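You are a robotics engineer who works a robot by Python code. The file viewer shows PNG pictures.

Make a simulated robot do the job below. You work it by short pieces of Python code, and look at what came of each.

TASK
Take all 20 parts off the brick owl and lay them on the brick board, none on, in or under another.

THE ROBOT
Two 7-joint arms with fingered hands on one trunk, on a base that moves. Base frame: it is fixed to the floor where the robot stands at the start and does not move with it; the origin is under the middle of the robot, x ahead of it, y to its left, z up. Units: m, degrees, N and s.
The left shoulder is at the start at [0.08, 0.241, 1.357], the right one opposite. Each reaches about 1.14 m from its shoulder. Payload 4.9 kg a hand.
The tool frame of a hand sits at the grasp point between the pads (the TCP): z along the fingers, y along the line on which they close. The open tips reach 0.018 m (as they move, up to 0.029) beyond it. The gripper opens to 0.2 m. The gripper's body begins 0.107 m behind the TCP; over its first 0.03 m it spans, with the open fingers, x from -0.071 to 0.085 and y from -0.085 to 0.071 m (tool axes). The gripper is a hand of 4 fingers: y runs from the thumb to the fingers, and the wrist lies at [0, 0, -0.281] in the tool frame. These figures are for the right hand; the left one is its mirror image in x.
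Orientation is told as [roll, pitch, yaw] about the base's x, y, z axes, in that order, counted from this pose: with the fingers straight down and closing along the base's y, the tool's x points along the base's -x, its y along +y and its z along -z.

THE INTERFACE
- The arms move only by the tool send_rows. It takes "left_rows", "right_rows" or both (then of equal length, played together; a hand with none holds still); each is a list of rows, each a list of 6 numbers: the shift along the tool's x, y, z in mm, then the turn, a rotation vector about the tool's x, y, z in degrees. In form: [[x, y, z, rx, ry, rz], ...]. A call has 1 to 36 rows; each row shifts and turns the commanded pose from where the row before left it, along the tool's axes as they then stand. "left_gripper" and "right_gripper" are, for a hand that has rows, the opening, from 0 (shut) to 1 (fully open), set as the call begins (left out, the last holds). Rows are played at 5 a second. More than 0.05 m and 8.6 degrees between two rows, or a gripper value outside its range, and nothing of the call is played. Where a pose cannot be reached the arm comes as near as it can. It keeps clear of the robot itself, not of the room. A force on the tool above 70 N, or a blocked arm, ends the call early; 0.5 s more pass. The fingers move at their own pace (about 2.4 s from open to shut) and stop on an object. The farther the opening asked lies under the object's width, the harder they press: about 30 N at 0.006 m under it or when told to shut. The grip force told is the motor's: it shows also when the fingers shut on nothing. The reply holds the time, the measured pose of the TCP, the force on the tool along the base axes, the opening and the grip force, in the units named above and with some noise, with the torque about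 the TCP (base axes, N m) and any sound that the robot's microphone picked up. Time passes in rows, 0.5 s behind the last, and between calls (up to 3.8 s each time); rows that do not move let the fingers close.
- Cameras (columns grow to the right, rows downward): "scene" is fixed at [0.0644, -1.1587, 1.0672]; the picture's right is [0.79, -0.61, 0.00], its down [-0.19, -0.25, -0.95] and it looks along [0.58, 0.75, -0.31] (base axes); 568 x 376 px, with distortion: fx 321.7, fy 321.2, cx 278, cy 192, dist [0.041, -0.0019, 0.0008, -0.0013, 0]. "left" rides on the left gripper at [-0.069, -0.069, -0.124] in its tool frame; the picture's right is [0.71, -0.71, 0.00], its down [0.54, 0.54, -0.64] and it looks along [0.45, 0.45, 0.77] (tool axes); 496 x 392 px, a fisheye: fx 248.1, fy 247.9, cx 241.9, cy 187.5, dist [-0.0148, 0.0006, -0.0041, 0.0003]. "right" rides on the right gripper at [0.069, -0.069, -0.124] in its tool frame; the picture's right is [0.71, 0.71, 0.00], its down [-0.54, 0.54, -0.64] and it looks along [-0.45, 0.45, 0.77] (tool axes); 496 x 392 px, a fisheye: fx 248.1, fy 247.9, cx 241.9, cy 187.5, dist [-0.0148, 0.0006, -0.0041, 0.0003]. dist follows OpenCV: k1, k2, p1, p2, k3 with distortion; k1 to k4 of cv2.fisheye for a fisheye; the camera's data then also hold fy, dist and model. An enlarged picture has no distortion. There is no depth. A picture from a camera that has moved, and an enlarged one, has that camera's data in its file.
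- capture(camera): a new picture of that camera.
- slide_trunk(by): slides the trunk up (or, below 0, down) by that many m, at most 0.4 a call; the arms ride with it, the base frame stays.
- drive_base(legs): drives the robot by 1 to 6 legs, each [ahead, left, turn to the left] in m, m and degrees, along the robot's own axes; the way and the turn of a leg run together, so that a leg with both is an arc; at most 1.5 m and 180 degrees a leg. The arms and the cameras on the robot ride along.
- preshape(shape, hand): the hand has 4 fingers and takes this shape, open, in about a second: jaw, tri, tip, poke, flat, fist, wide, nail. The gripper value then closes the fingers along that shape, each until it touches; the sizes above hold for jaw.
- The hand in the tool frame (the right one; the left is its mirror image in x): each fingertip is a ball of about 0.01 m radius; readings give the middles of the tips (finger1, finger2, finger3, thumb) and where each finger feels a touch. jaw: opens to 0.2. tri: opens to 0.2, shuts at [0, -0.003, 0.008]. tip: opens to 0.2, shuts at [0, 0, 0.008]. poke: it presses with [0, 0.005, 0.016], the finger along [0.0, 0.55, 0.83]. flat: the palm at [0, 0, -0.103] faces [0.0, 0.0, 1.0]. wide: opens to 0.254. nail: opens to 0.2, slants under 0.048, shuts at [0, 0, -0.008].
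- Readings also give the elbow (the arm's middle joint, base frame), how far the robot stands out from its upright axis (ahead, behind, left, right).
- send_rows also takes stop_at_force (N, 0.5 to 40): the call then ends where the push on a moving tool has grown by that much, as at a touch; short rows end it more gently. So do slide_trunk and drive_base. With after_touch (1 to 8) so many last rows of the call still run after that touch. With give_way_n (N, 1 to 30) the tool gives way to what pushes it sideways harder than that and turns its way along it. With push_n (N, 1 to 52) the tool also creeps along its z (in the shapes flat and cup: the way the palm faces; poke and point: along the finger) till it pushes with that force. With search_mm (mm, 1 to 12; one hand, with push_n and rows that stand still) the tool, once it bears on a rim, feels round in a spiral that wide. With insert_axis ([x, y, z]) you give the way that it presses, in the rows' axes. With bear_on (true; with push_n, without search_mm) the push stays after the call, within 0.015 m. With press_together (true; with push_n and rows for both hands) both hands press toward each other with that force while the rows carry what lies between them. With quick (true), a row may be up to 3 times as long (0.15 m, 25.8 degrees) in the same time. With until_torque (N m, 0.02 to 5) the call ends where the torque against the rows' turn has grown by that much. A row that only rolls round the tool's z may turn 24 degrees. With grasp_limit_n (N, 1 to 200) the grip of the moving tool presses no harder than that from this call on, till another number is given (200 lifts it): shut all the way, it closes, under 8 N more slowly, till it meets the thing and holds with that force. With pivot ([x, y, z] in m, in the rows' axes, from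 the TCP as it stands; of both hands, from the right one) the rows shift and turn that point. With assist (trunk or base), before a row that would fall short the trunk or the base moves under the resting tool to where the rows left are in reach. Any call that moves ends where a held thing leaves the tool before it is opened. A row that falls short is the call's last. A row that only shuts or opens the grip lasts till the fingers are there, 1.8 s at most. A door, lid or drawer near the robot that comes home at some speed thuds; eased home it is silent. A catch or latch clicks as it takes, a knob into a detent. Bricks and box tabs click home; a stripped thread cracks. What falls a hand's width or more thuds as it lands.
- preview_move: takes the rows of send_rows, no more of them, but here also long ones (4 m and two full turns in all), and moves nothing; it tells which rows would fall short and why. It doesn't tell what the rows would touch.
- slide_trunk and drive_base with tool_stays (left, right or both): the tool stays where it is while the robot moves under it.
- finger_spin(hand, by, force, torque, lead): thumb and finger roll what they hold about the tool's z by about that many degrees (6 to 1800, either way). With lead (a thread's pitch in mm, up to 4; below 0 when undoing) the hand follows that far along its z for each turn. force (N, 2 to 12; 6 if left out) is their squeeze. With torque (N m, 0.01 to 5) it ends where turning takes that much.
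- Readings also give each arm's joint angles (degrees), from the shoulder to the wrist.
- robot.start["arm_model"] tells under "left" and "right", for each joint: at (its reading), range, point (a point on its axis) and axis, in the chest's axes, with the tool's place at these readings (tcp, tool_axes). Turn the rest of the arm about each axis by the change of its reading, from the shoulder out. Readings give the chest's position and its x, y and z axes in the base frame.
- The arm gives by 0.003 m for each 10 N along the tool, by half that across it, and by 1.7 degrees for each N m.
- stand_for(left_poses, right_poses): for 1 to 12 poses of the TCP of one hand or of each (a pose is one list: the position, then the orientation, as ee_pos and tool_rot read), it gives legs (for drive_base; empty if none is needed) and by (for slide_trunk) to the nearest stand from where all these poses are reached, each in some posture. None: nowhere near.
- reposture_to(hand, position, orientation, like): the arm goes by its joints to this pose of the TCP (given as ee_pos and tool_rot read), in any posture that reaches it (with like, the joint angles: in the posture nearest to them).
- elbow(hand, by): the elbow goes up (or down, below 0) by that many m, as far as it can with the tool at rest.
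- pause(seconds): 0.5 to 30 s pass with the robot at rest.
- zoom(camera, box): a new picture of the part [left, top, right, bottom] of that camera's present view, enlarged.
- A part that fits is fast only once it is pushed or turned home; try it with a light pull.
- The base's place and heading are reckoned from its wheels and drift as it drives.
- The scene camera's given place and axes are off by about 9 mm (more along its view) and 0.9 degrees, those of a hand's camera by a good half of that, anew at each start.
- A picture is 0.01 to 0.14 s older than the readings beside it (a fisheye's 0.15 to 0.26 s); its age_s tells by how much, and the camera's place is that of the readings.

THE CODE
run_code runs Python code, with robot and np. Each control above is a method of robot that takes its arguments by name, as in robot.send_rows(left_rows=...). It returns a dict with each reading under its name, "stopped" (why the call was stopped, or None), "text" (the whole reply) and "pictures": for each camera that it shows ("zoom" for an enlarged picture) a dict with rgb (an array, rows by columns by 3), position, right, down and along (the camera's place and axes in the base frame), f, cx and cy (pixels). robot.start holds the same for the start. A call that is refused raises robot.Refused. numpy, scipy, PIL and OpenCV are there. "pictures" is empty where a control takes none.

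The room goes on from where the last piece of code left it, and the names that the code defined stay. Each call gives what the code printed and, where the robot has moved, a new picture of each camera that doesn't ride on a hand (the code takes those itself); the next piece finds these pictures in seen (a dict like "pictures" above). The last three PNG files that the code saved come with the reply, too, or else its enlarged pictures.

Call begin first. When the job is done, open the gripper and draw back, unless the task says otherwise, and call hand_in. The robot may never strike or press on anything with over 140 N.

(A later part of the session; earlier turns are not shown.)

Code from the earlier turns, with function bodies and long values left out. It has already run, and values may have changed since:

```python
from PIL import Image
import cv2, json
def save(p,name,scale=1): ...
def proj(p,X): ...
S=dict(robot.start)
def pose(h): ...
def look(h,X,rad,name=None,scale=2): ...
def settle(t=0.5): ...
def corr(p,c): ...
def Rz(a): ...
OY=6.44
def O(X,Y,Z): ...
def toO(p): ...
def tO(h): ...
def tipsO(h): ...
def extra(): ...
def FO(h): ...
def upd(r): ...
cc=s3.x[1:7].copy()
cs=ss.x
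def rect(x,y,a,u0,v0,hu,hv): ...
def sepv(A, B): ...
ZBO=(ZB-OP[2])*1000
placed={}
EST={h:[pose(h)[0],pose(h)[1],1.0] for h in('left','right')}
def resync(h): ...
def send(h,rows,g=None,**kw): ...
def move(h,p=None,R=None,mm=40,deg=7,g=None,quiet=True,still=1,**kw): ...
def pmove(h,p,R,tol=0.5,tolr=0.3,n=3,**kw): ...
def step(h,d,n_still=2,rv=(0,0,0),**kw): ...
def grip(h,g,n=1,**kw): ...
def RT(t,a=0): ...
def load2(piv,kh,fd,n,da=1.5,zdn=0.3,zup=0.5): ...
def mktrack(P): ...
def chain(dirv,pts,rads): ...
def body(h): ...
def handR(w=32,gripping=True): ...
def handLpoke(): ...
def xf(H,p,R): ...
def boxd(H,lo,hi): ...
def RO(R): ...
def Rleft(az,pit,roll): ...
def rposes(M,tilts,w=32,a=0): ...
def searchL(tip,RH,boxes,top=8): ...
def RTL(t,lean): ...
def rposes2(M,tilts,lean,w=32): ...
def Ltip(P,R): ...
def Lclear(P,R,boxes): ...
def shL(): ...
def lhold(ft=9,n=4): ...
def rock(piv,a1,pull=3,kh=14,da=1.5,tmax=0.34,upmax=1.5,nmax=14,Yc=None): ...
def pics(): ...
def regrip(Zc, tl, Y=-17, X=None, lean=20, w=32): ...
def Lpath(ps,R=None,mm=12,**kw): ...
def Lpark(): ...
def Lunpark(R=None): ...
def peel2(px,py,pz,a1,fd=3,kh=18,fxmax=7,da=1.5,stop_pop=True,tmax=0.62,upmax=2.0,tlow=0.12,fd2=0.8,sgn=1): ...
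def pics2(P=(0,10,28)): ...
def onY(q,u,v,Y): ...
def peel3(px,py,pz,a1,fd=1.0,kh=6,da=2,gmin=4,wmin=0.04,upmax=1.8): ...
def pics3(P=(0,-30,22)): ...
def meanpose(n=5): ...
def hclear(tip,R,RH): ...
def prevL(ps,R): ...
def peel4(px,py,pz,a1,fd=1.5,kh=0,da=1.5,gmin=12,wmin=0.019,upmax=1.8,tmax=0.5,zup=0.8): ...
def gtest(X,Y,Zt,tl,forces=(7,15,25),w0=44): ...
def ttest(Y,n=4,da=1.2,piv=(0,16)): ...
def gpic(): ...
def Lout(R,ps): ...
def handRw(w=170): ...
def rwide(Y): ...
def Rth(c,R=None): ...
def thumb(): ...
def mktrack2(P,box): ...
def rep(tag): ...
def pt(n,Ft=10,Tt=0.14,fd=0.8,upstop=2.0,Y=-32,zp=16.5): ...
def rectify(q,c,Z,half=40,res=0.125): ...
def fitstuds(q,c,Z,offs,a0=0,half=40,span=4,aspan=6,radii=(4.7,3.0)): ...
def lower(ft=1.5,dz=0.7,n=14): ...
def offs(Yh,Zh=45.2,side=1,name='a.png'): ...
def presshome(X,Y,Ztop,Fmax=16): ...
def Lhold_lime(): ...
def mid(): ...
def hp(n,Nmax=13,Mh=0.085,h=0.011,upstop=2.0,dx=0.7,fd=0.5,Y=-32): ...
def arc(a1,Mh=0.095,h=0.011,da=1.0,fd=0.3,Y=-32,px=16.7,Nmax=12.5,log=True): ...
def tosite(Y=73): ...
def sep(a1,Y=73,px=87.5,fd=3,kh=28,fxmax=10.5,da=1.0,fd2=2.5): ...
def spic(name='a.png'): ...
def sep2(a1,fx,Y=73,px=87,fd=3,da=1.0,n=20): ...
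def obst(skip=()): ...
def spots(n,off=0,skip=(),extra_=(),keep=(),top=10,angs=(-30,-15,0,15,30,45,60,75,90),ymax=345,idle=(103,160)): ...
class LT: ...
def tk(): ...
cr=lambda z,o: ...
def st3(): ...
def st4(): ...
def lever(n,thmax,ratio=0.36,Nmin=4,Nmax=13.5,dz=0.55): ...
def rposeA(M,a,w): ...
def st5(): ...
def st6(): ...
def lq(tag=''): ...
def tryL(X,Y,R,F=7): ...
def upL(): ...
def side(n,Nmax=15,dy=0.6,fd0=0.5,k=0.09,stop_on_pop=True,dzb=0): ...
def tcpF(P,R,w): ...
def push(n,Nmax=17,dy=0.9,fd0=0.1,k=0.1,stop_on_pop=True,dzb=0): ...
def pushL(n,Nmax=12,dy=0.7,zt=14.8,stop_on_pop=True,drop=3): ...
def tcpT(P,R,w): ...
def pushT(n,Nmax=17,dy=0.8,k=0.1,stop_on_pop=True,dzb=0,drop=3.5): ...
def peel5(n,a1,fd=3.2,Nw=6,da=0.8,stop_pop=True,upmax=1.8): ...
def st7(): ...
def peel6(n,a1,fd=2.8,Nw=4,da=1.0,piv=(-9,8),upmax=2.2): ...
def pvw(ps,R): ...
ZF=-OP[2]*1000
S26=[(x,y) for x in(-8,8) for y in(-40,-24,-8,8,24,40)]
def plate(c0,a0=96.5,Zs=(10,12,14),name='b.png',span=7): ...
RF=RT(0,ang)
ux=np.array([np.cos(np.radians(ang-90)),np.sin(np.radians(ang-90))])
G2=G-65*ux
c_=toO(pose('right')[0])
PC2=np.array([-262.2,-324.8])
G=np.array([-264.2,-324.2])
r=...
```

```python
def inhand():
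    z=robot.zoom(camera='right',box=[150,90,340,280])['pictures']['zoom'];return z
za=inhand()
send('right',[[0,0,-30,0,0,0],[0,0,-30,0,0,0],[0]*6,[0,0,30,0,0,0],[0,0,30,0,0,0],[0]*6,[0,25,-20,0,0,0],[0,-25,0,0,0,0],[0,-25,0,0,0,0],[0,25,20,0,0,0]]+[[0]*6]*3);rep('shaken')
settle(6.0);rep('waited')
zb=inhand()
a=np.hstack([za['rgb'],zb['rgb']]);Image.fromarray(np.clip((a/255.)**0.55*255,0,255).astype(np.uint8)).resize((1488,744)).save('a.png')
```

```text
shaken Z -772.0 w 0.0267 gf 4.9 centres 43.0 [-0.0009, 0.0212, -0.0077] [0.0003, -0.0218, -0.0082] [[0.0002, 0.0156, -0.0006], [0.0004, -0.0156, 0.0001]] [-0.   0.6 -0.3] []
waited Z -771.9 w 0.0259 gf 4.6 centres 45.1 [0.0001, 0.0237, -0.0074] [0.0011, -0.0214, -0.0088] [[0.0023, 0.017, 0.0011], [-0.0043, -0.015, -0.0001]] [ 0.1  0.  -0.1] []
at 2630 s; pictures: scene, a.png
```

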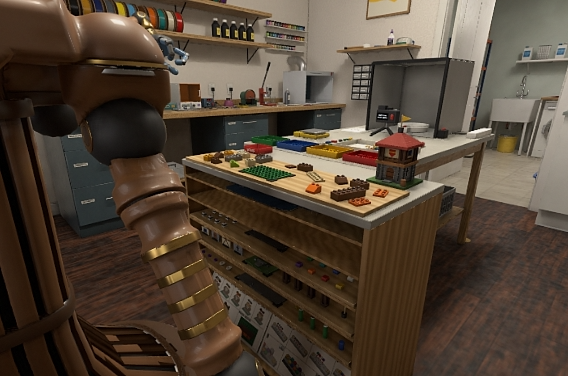

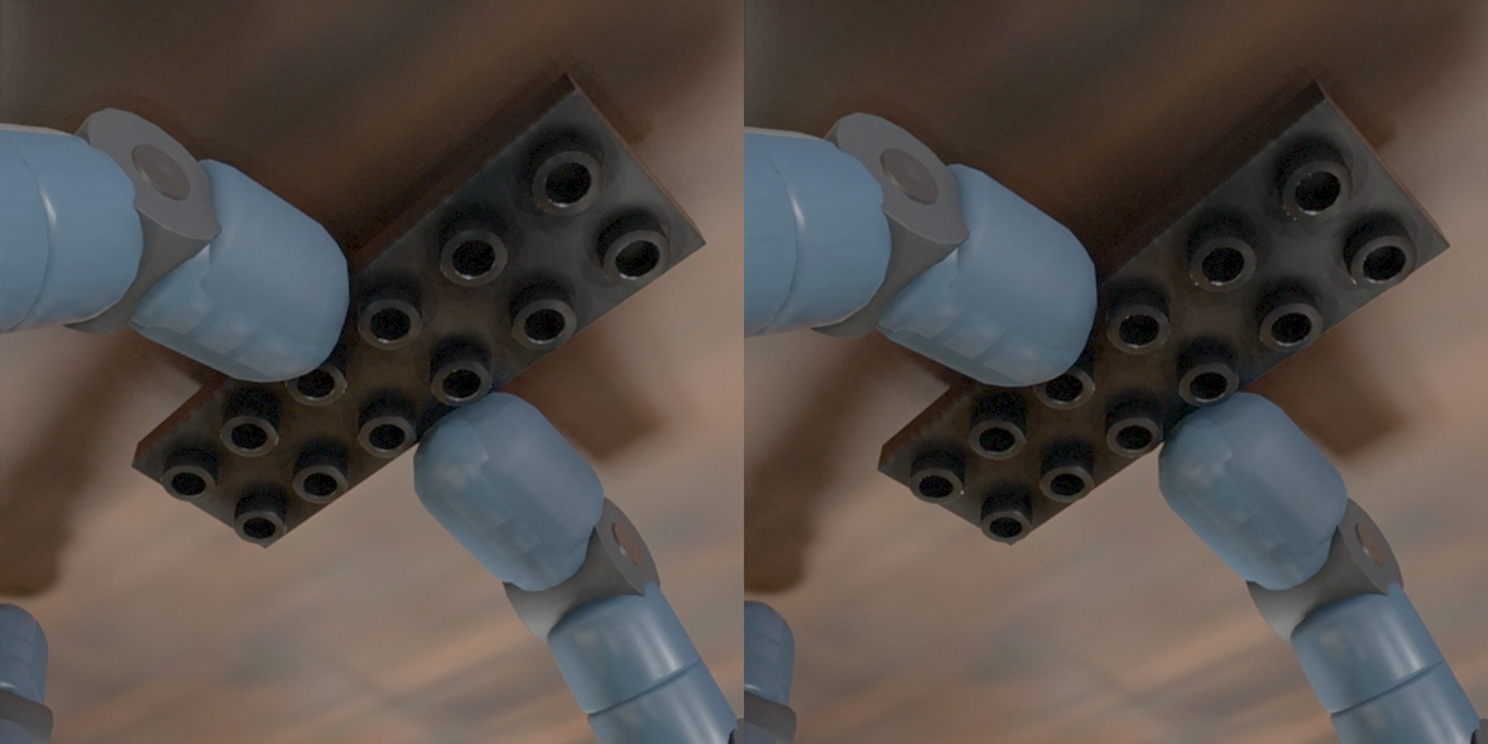

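```python
ims=[zb['rgb']]
for k in range(3):
    settle(7.0);print(S['right_grip_width'],S['right_grasp_force'],S.get('right_touch'),S['right_fingertips'][1],S['right_fingertips'][3],extra());ims.append(inhand()['rgb'])
a=np.vstack([np.hstack(ims[:2]),np.hstack(ims[2:])]);Image.fromarray(np.clip((a/255.)**0.55*255,0,255).astype(np.uint8)).resize((1200,1200)).save('a.png')
```

```text
0.0245 4.5 [None, [0.0005, 0.0166, 0.0007], None, [-0.0008, -0.0157, 0.0005]] [-0.0008, 0.0216, -0.0076] [-0.0002, -0.0218, -0.0076] []
0.0251 4.8 [None, [-0.0003, 0.0163, 0.0006], None, [-0.0009, -0.0169, 0.0012]] [0.0002, 0.0228, -0.0084] [-0.0002, -0.0218, -0.0076] []
0.0251 5.1 [None, [-0.0002, 0.0164, 0.0011], None, [-0.0014, -0.0164, 0.0008]] [0.0002, 0.0228, -0.0084] [-0.0002, -0.0218, -0.0076] []
at 2651 s; pictures: scene, a.png
```

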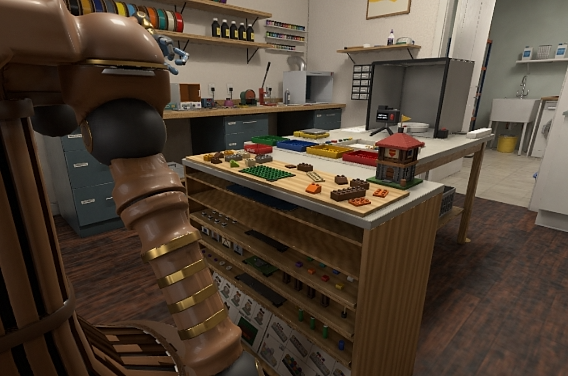

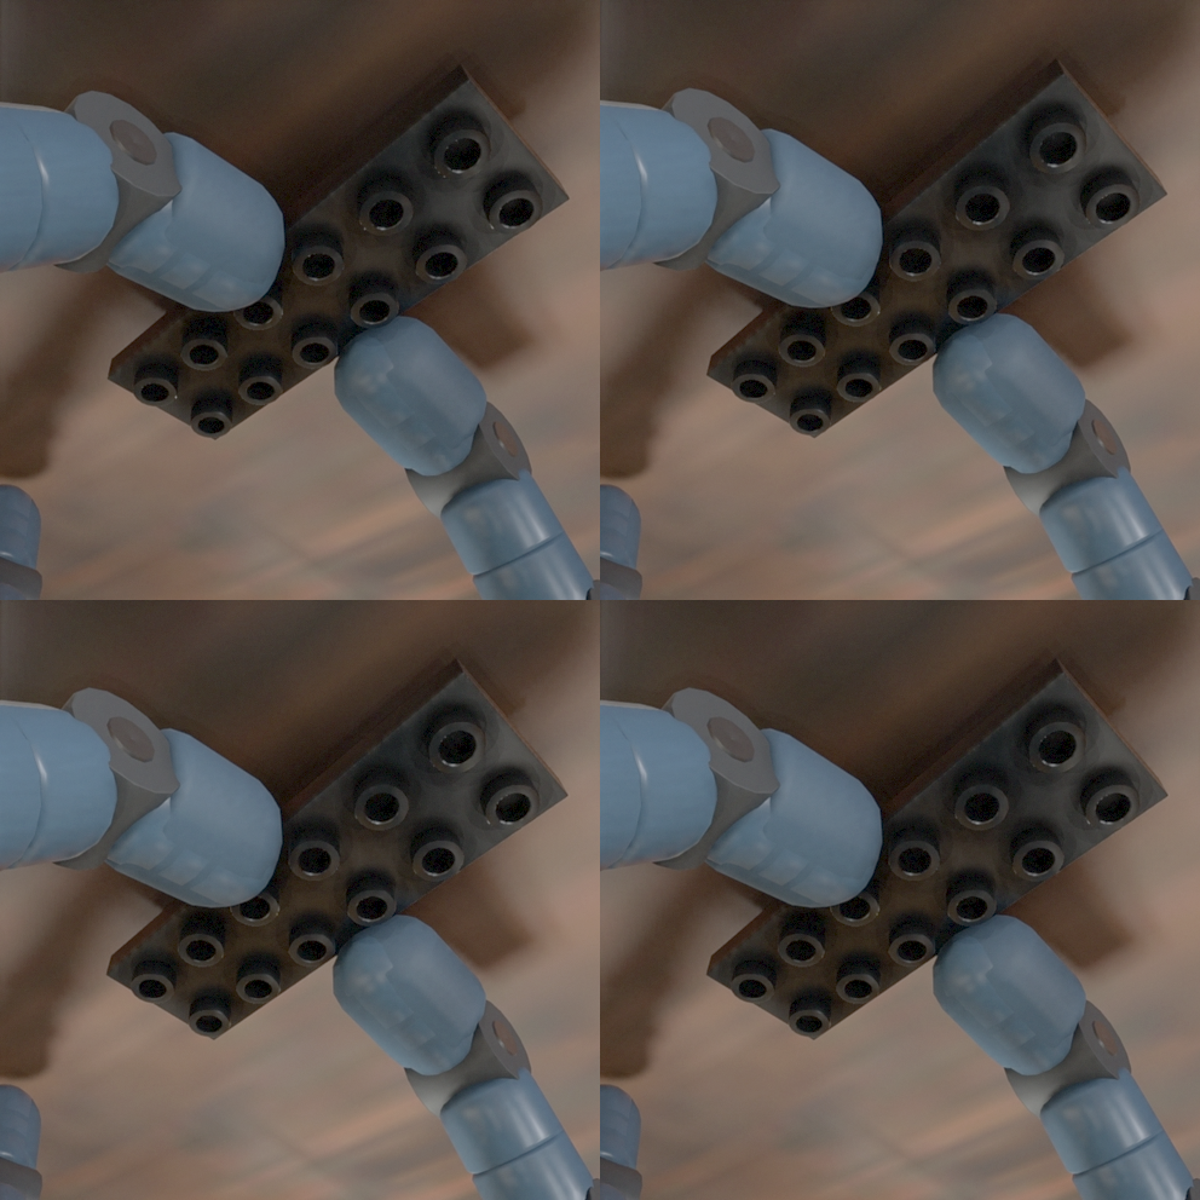

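```python
def held(): return S['right_grip_width']>0.02 and S['right_grasp_force']>2.5
def leg(P,R=None,mm=15):
    r=move('right',O(*P),RF if R is None else R,mm=mm,still=1);print(P,toO(pose('right')[0]).round(),'w',S['right_grip_width'],S['right_grasp_force'],toO(S['right_elbow']).round(),extra());assert held() and not r['stopped']
leg((-275,-345,-700),mm=10);leg((-285,-420,-580))
r=upd(robot.slide_trunk(by=0.36,tool_stays='left'));print(r['stopped'],extra(),S['trunk travel left (down, up)'],S['right_grip_width'],S['right_grasp_force'])
resync('right');resync('left');print(toO(pose('right')[0]),toO(pose('left')[0]));assert held()
for P in[(-290,-500,-100),(-290,-540,60),(-210,-500,170),(-110,-300,190)]: leg(P,mm=18)
save(inhand(),'c.png',1.2)
```

```text
(-275, -345, -700) [-275. -345. -699.] w 0.0251 5.6 [-524. -516. -132.] []
(-285, -420, -580) [-283. -418. -580.] w 0.0251 4.4 [-540. -601.  -21.] []
None [] [-0.376, 0.464] 0.0251 5.2
[-283.7264 -419.2877 -221.9   ] [  0.1771 585.61   336.    ]
(-290, -500, -100) [-292. -500.  -98.] w 0.0251 4.9 [-571. -648.  462.] []
(-290, -540, 60) [-290. -541.   59.] w 0.0251 4.9 [-576. -648.  631.] []
(-210, -500, 170) [-210. -499.  171.] w 0.0248 4.7 [-525. -637.  705.] []
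(-110, -300, 190) [-112. -300.  192.] w 0.0249 5.3 [-321. -602.  675.] []
at 2672 s; pictures: scene, c.png
```

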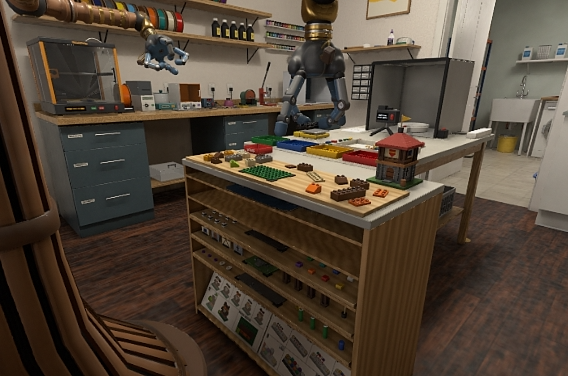

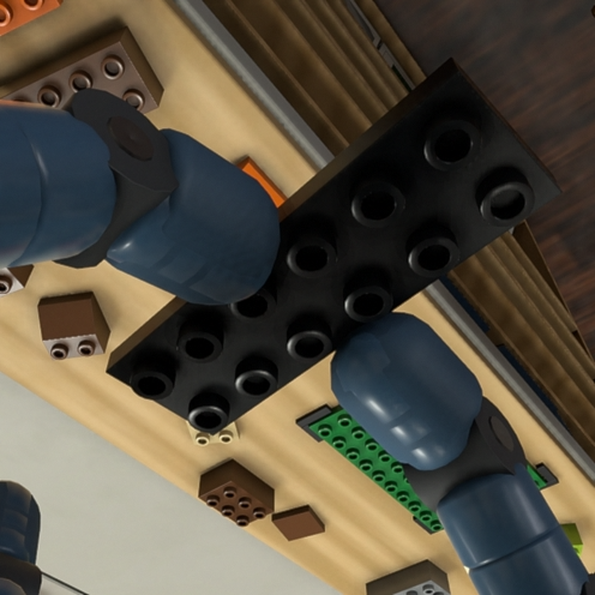

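```python
leg((-40,-200,140),R=RT(0,85),mm=15);leg((-5,-155,75),R=RT(0,75),mm=12)
ob=obst();best=[]
for a in range(20,100,5):
    Gd=[(x,y) for x in np.arange(-30,30,1.) for y in np.arange(-185,-120,1.)]
    F=np.array([[rect(x,y,a,0,0,16,48),rect(x,y,a,0,0,16+32,13),rect(x,y,a,0,134,13,26),rect(x,y,a,0,-134,13,26)] for x,y in Gd])
    D=sepv(F.reshape(-1,6),ob).reshape(len(Gd),4,-1).min(2);P=F[:,0];ex=np.abs(P[:,2])*16+np.abs(P[:,3])*48;e=P[:,0]-ex+66
    s=np.minimum.reduce([D[:,0],D[:,1:].min(1)+7,e]);k=np.argmax(s);print(a,Gd[k],s[k].round(1),D[k].round(1),e[k].round(1))
zs=corr(look('scene',O(10,-160,0),0.16),cs);im=zs['rgb'].copy()
def poly(im,q,r_,Z,col):
    x,y,c_,s_,hu,hv=r_;pts=np.array([proj(q,O(x+c_*a*hu-s_*b*hv,y+s_*a*hu+c_*b*hv,Z))[0] for a,b in[(1,1),(1,-1),(-1,-1),(-1,1)]]);cv2.polylines(im,[np.round(pts*8).astype(np.int32)],True,col,1,cv2.LINE_AA,3)
for r_ in ob[:-1]: poly(im,zs,r_,ZBO,(0,0,255))
poly(im,zs,rect(50,-100,0,0,0,116,320),ZBO,(255,0,0));Image.fromarray(im).resize((1136,754)).save('a.png')
```

```text
(-40, -200, 140) [ -40. -202.  142.] w 0.0249 4.6 [-200. -535.  612.] []
(-5, -155, 75) [  -5. -155.   77.] w 0.025 5.3 [-160. -490.  553.] []
20 (np.float64(-29.0), np.float64(-162.0)) 4.7 [ 9.8 36.6 -2.3 -1.7] 5.5
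25 (np.float64(-23.0), np.float64(-164.0)) 7.9 [ 8.1 28.5  0.9  5.5] 8.2
30 (np.float64(-17.0), np.float64(-170.0)) 10.7 [11.  17.1  3.7  7.5] 11.1
35 (np.float64(-14.0), np.float64(-148.0)) 11.4 [11.5 21.8  9.3  5. ] 11.4
40 (np.float64(-16.0), np.float64(-156.0)) 6.9 [19.9 25.6 19.5  0.3] 6.9
45 (np.float64(-18.0), np.float64(-164.0)) 2.7 [17.7 15.3 29.2 -4.3] 2.7
50 (np.float64(16.0), np.float64(-134.0)) 2.9 [ 2.9  0.9  2.4 -3.6] 34.9
55 (np.float64(9.0), np.float64(-138.0)) 8.5 [ 8.6  3.2 16.   1.5] 26.5
60 (np.float64(2.0), np.float64(-143.0)) 13.3 [13.4  6.9 29.   6.3] 18.4
65 (np.float64(-1.0), np.float64(-144.0)) 14.0 [14.4  7.  37.4 11. ] 14.7
70 (np.float64(-1.0), np.float64(-144.0)) 13.4 [13.4  6.4 42.   8.6] 14.4
75 (np.float64(-2.0), np.float64(-146.0)) 12.6 [12.8  8.3 47.   5.6] 13.5
80 (np.float64(-2.0), np.float64(-150.0)) 10.7 [10.8 12.5 50.1  3.7] 14.0
85 (np.float64(-7.0), np.float64(-166.0)) 9.4 [ 9.4  9.1 60.4  2.7] 9.8
90 (np.float64(-7.0), np.float64(-173.0)) 7.9 [ 8.   1.4 65.   0.9] 11.0
95 (np.float64(-7.0), np.float64(-185.0)) 7.8 [ 7.9  1.2 63.5  0.8] 9.8
at 2676 s; pictures: scene, a.png
```

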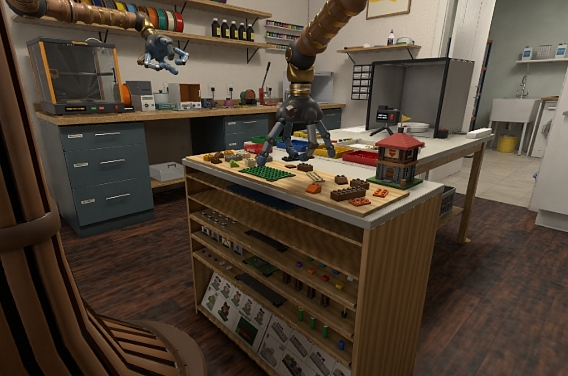

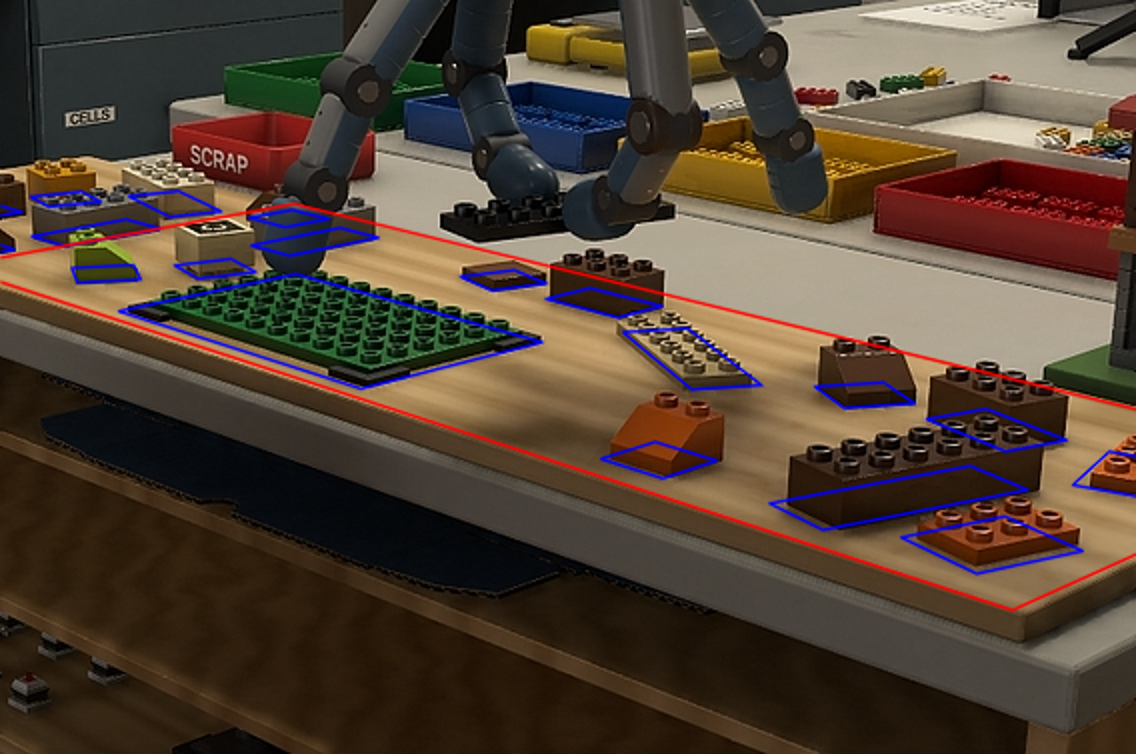

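```python
RB=RT(0,65);B=(0.5,-146.5)
move('right',O(B[0],B[1],45),RB,mm=8,still=1);pmove('right',O(B[0],B[1],ZBO+30),RB,n=3,tol=0.5,mm=4);print(tipsO('right'));st6()
r=move('right',O(B[0],B[1],ZBO+16),RB,mm=2,stop_at_force=2,still=1);st6();print(toO(pose('right')[0]))
for i in range(12):
    step('right',[0,0,-1.1],1);z_=toO(pose('right')[0])[2]-ZBO;f=FO('right')[0];print(round(z_,1),f,S['right_grip_width'],[(i,t) for i,t in enumerate(tO('right') or []) if t])
    if z_<7 or f[2]>7: break
z=look('scene',O(10,-150,10),0.11,'a.png',1.5)
```

```text
[[-108.1, -95.4, 21.9], [10.5, -125.6, 34.0], [110.0, -197.5, 22.1], [-8.0, -166.2, 33.4]]
F [0.1 0.  0.1] T [-0.02  0.02  0.03] thumb [-8.0, -166.2, 33.4] touch [(1, [7.6, -131.4, 25.2]), (3, [-6.8, -160.4, 25.1])] L [ 0.2 -0.3  0.3]
F [-0.5  0.3 -0.7] T [-0.01  0.02  0.02] thumb [-8.6, -166.0, 17.5] touch [(1, [7.2, -131.4, 8.5]), (3, [-7.2, -160.2, 9.2])] L [-0.4  0.2  0.5]
[   0.4043 -146.1329    9.8   ]
14.6 [-0.5 -0.   0.1] 0.025 [(1, [8.0, -131.5, 8.5]), (3, [-6.7, -159.4, 8.8])]
13.3 [-0.1 -0.2 -0.1] 0.0249 [(1, [8.1, -134.2, 8.9]), (3, [-5.2, -162.5, 8.0])]
11.6 [-0.3 -0.2 -0.1] 0.016 [(1, [7.5, -136.4, 5.5]), (3, [-4.9, -157.9, 6.0])]
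9.6 [0.2 0.4 0.3] 0.0087 [(1, [8.3, -136.3, 3.5]), (3, [-2.1, -156.6, 4.3])]
9.7 [ 0.3  0.4 -0.3] 0.0066 []
9.0 [-0.3  0.2 -0.6] 0.0001 []
9.5 [-0.6 -1.3  1.7] 0.0001 []
9.3 [-3.   0.4 11.9] 0.0001 []
at 2688 s; pictures: scene, a.png
```

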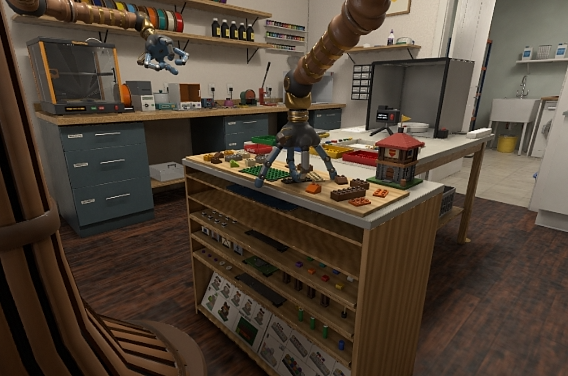

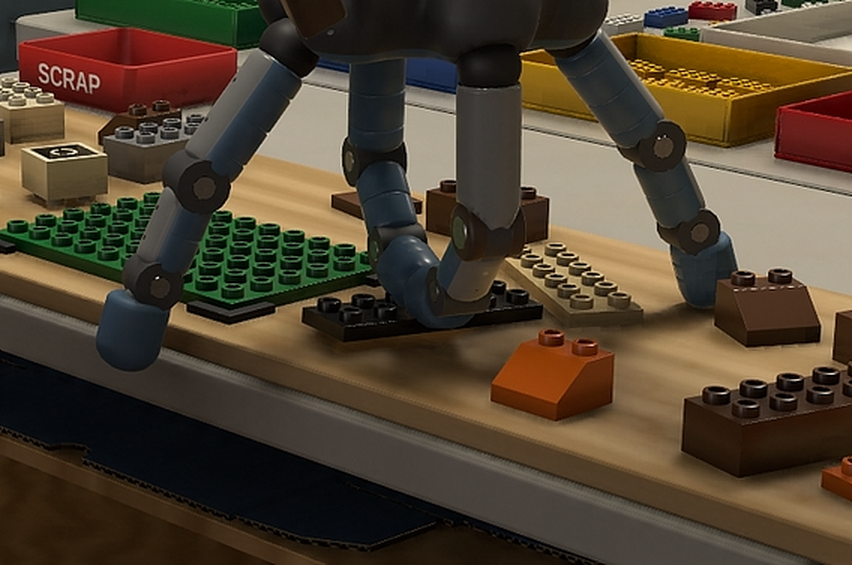

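```python
for i in range(5):
    step('right',[0,0,3],1);print(FO('right')[0],extra())
resync('right');z=look('scene',O(10,-150,10),0.11,'b.png',1.5)
grip('right',45/200,4)
move('right',O(B[0],B[1],110),RB,mm=8,still=2)
q=corr(look('right',O(10,-150,0),0.11,'c.png',1.5),cc)
pg,im=fitstuds(q,B,ZBO+10.5,S26,a0=65,half=70,span=8);print(pg)
z=look('scene',O(10,-150,10),0.11,'a.png',1.5)
```

```text
[-4.   0.2  9.1] []
[ 0.4 -0.7 -0.1] ['stopped in row 2 (right hand): the held thing left the tool; the commanded pose is now the measured one']
[0.2 0.5 0.1] []
[-0.2  0.1 -0.2] []
[0.  0.1 0.4] []
[  -3.68 -152.97   65.39]
at 2696 s; pictures: scene, b.png, c.png, a.png
```

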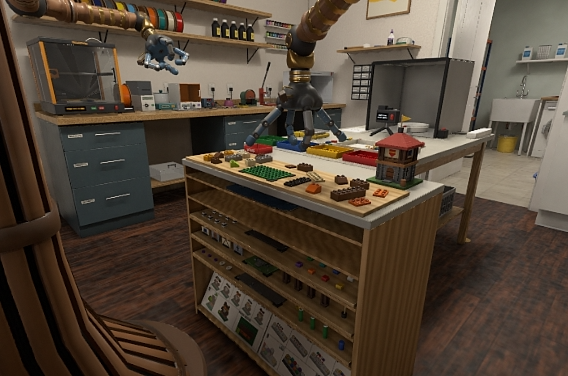

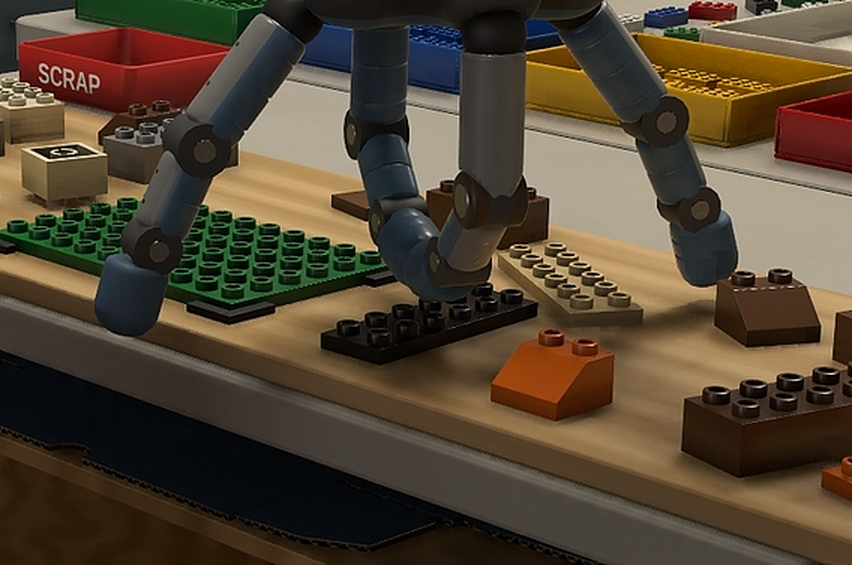

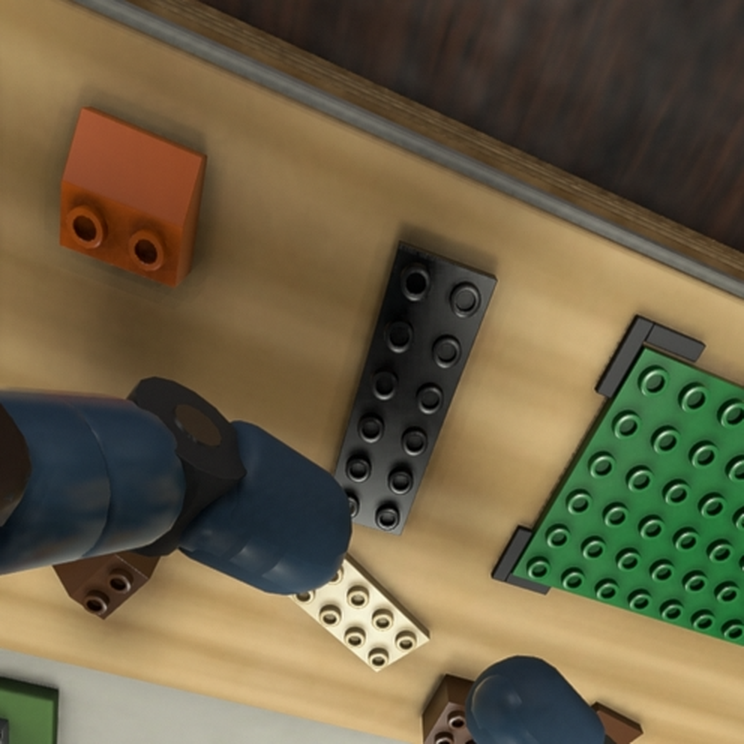

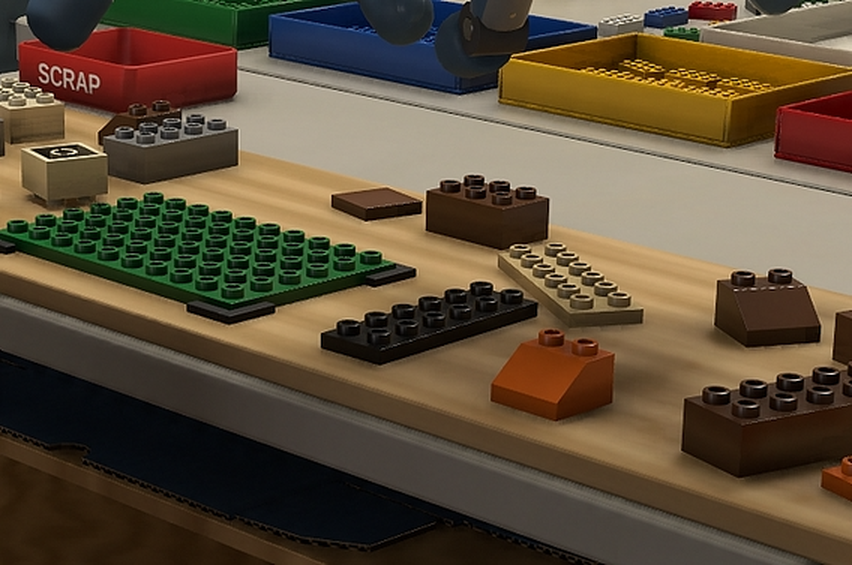

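```python
placed['black']=(pg[0],pg[1],pg[2])
upd(robot.preshape(shape='tip',hand='right'));resync('right')
move('right',O(0,-150,200),RT(0,65),mm=20,still=0,g=1.0)
views=[]
for Y in(-270,-90,100,290):
    r=move('right',O(10,Y,210),RT(0,45),mm=25,still=2);settle(0.5)
    z=robot.zoom(camera='right',box=[90,20,400,330])['pictures']['zoom'];views.append((Y,corr(z,cc)));print(Y,extra())
res=0.6;Xs=np.arange(190,-100,-res);Ys=np.arange(450,-450,-res);XX,YY=np.meshgrid(Xs,Ys,indexing='ij')
P=(Rz(OY)@np.stack([XX.ravel(),YY.ravel(),np.full(XX.size,ZBO+6)])).T/1000+O(0,0,0)
tiles=[]
for Y,q in views:
    d=P-q['position'];u=q['f']*(d@q['right'])/(d@q['along'])+q['cx'];v=q['f']*(d@q['down'])/(d@q['along'])+q['cy']
    tiles.append(cv2.remap(q['rgb'],u.reshape(XX.shape).astype(np.float32),v.reshape(XX.shape).astype(np.float32),cv2.INTER_CUBIC))
near=np.argmin(np.abs(YY[...,None]-np.array([Y for Y,_ in views])),2);mos=np.zeros_like(tiles[0])
for k in range(4): mos[near==k]=tiles[k][near==k]
Image.fromarray(mos).save('a.png')
Image.fromarray(np.vstack([np.hstack([views[0][1]['rgb'],views[1][1]['rgb']]),np.hstack([views[2][1]['rgb'],views[3][1]['rgb']])])).resize((1400,1400)).save('b.png')
print(len(placed))
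```

```text
-270 []
-90 []
100 []
290 []
20
at 2710 s; pictures: scene, a.png, b.png
```

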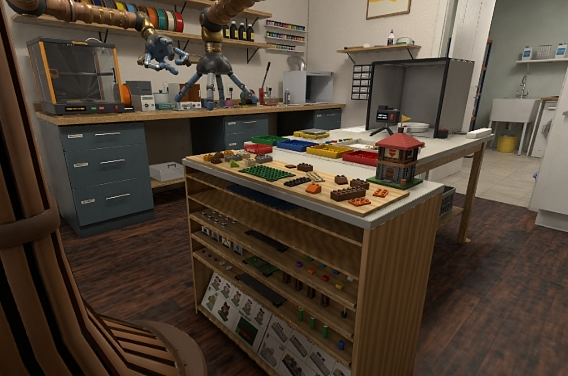

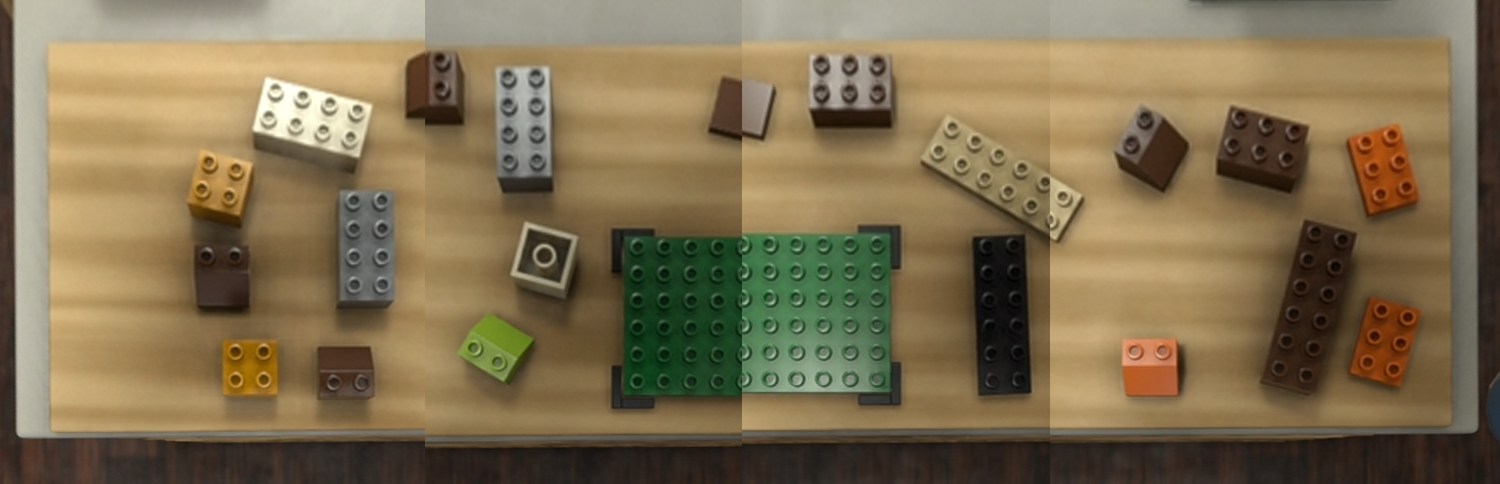

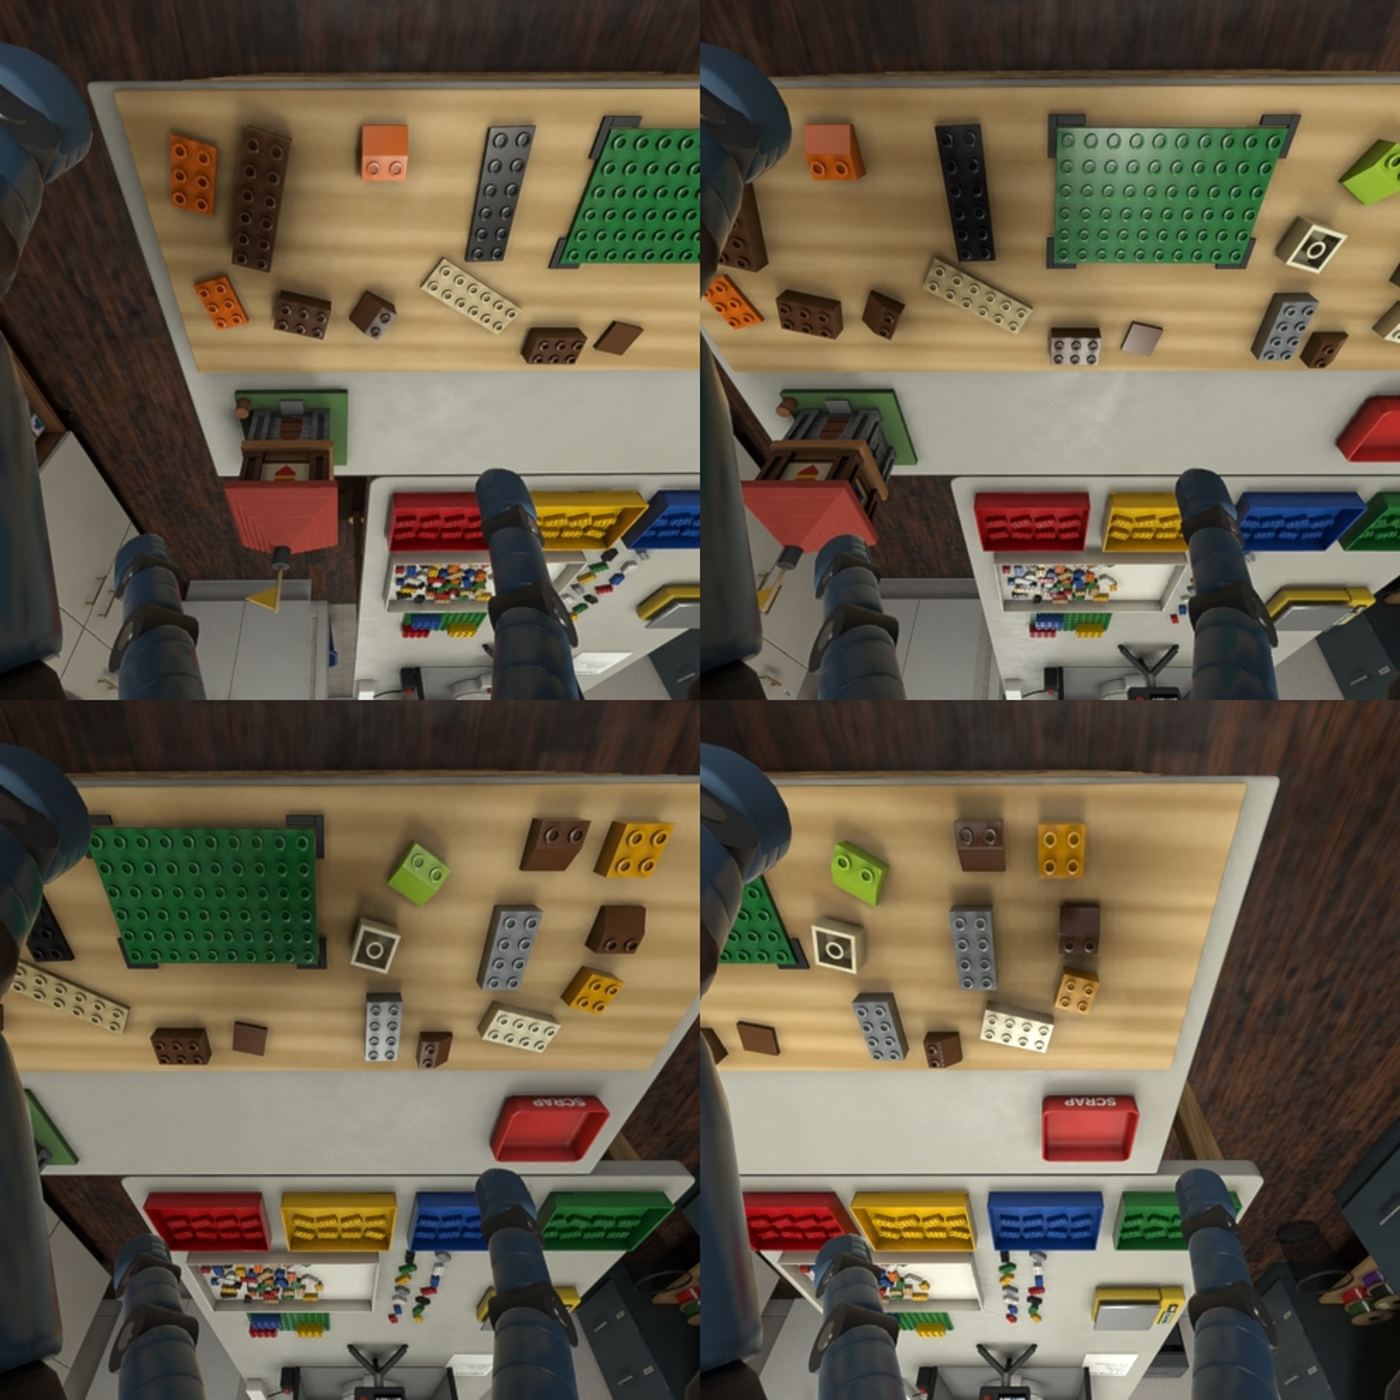

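```python
move('right',O(-20,0,260),RT(0,45),mm=25,still=0);r=move('right',O(-100,-420,300),RT(0,30),mm=25,still=2,g=1.0);print(extra())
upd(robot.preshape(shape='jaw',hand='right'));upd(robot.preshape(shape='jaw',hand='left'));resync('left');resync('right')
grip('left',1.0,3);grip('right',1.0,3);settle(2.0)
print(S['left_grip_width'],S['right_grip_width'],FO('left')[0],FO('right')[0],toO(pose('left')[0]).round(),toO(pose('right')[0]).round())
now=robot.capture(camera='scene')['pictures']['scene']['rgb'];st0=robot.start['pictures']['scene']['rgb']
cr=lambda im:cv2.resize(im[100:376,160:470],None,fx=2.6,fy=2.6,interpolation=cv2.INTER_CUBIC)
Image.fromarray(np.hstack([cr(st0),cr(now)])).save('a.png')
z=robot.zoom(camera='scene',box=[178,120,425,235])['pictures']['zoom'];save(z,'b.png',2)
```

```text
[]
0.1987 0.1989 [ 0.  -0.   0.2] [ 0.  -0.3  0.1] [ -1. 586. 335.] [-100. -420.  298.]
at 2722 s; pictures: scene, a.png, b.png
```

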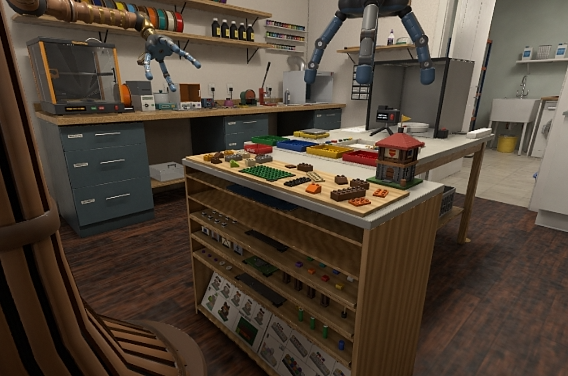

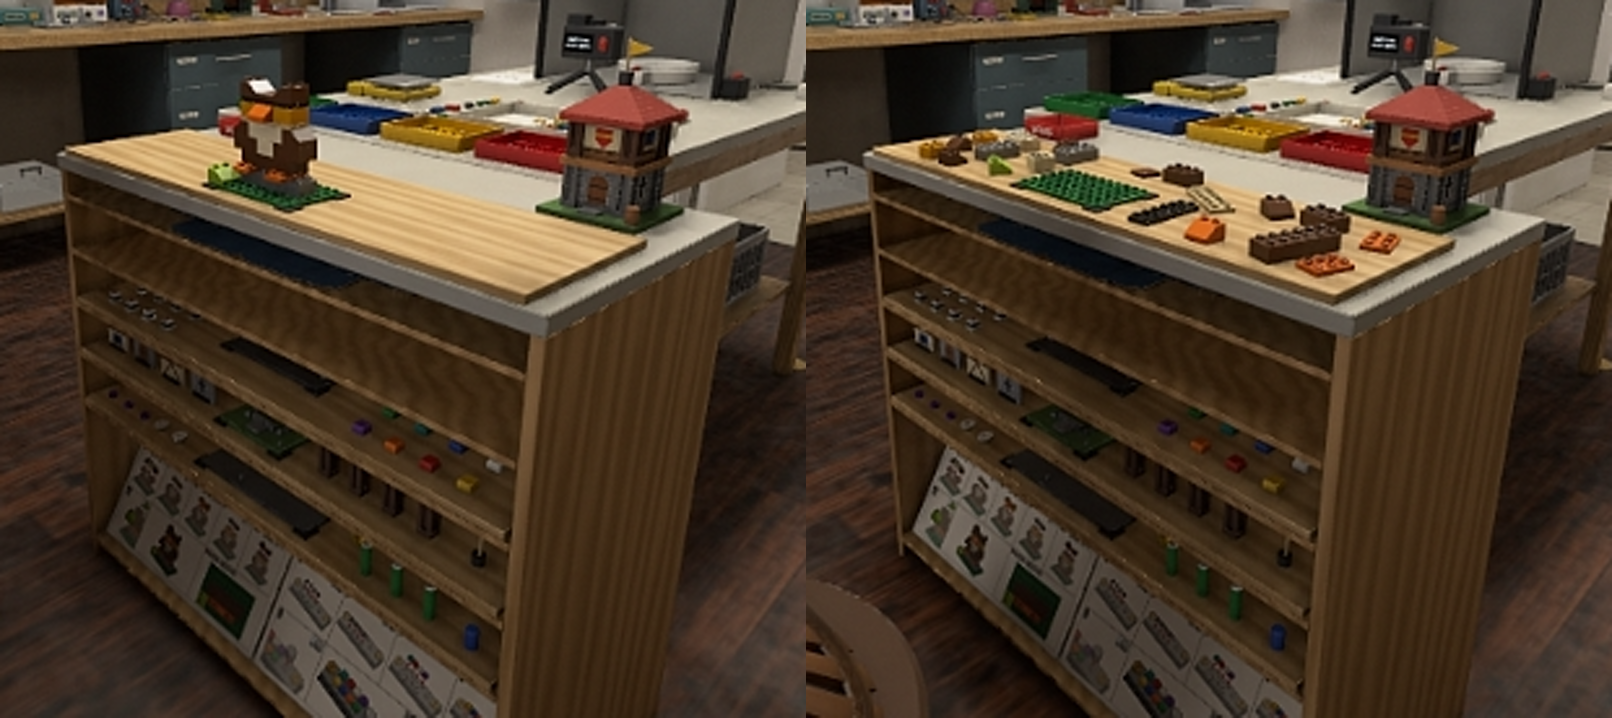

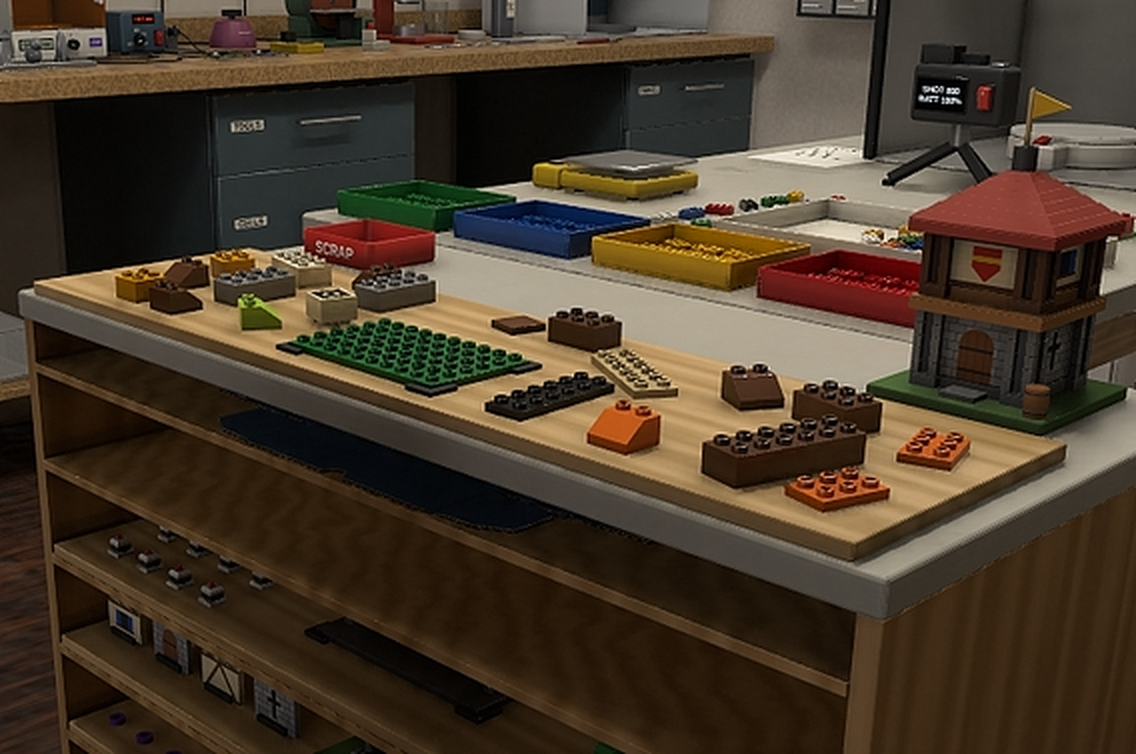

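```python
r = robot.capture(camera="scene")
print(r["text"][:1500])
from PIL import Image
Image.fromarray(r["pictures"]["scene"]["rgb"]).save("final_scene.png")
for c in ("left","right"):
    p = robot.capture(camera=c)
    Image.fromarray(p["pictures"][c]["rgb"]).resize((992,784)).save(f"final_{c}.png")
```

```text
taken
at 2722 s; pictures: final_scene.png, final_left.png, final_right.png
```

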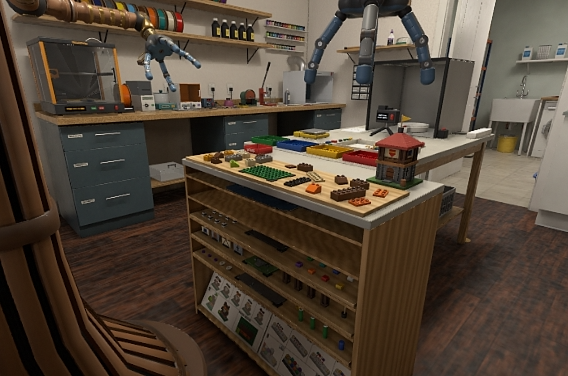

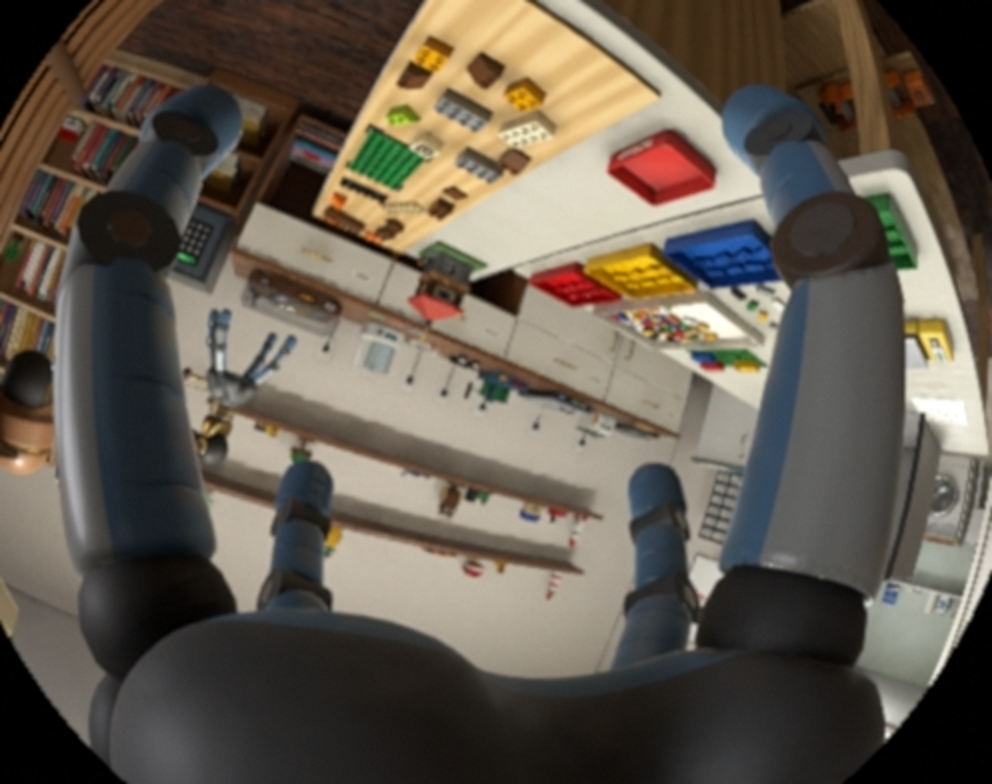

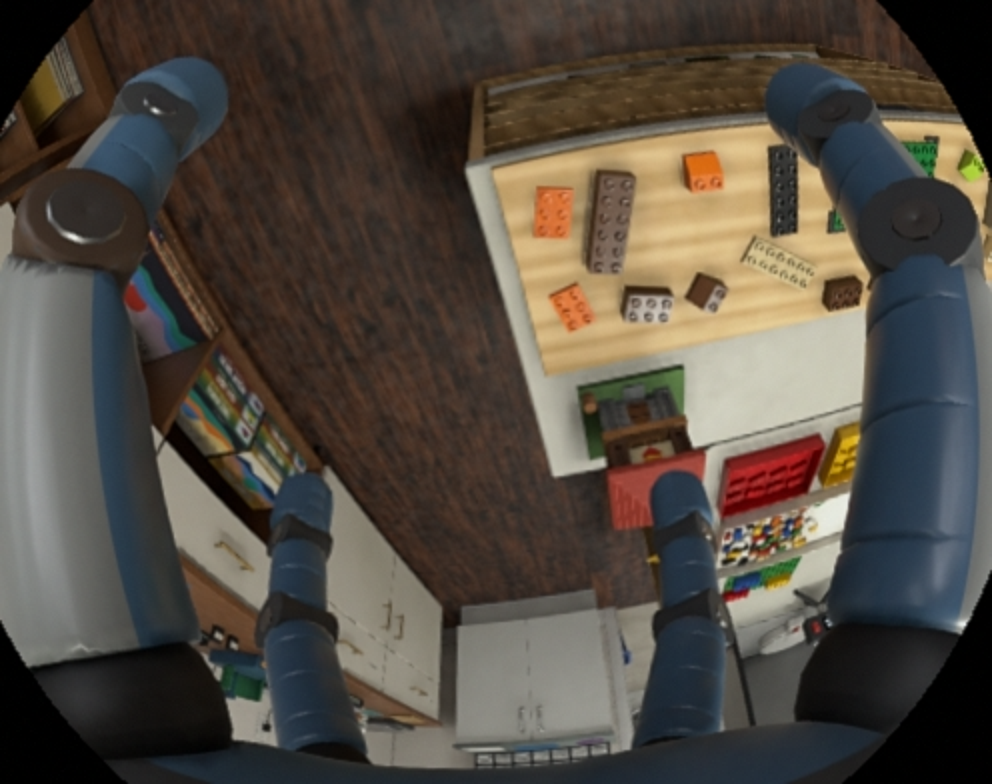

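Request:
hand_in()

```text
Handed in.
```

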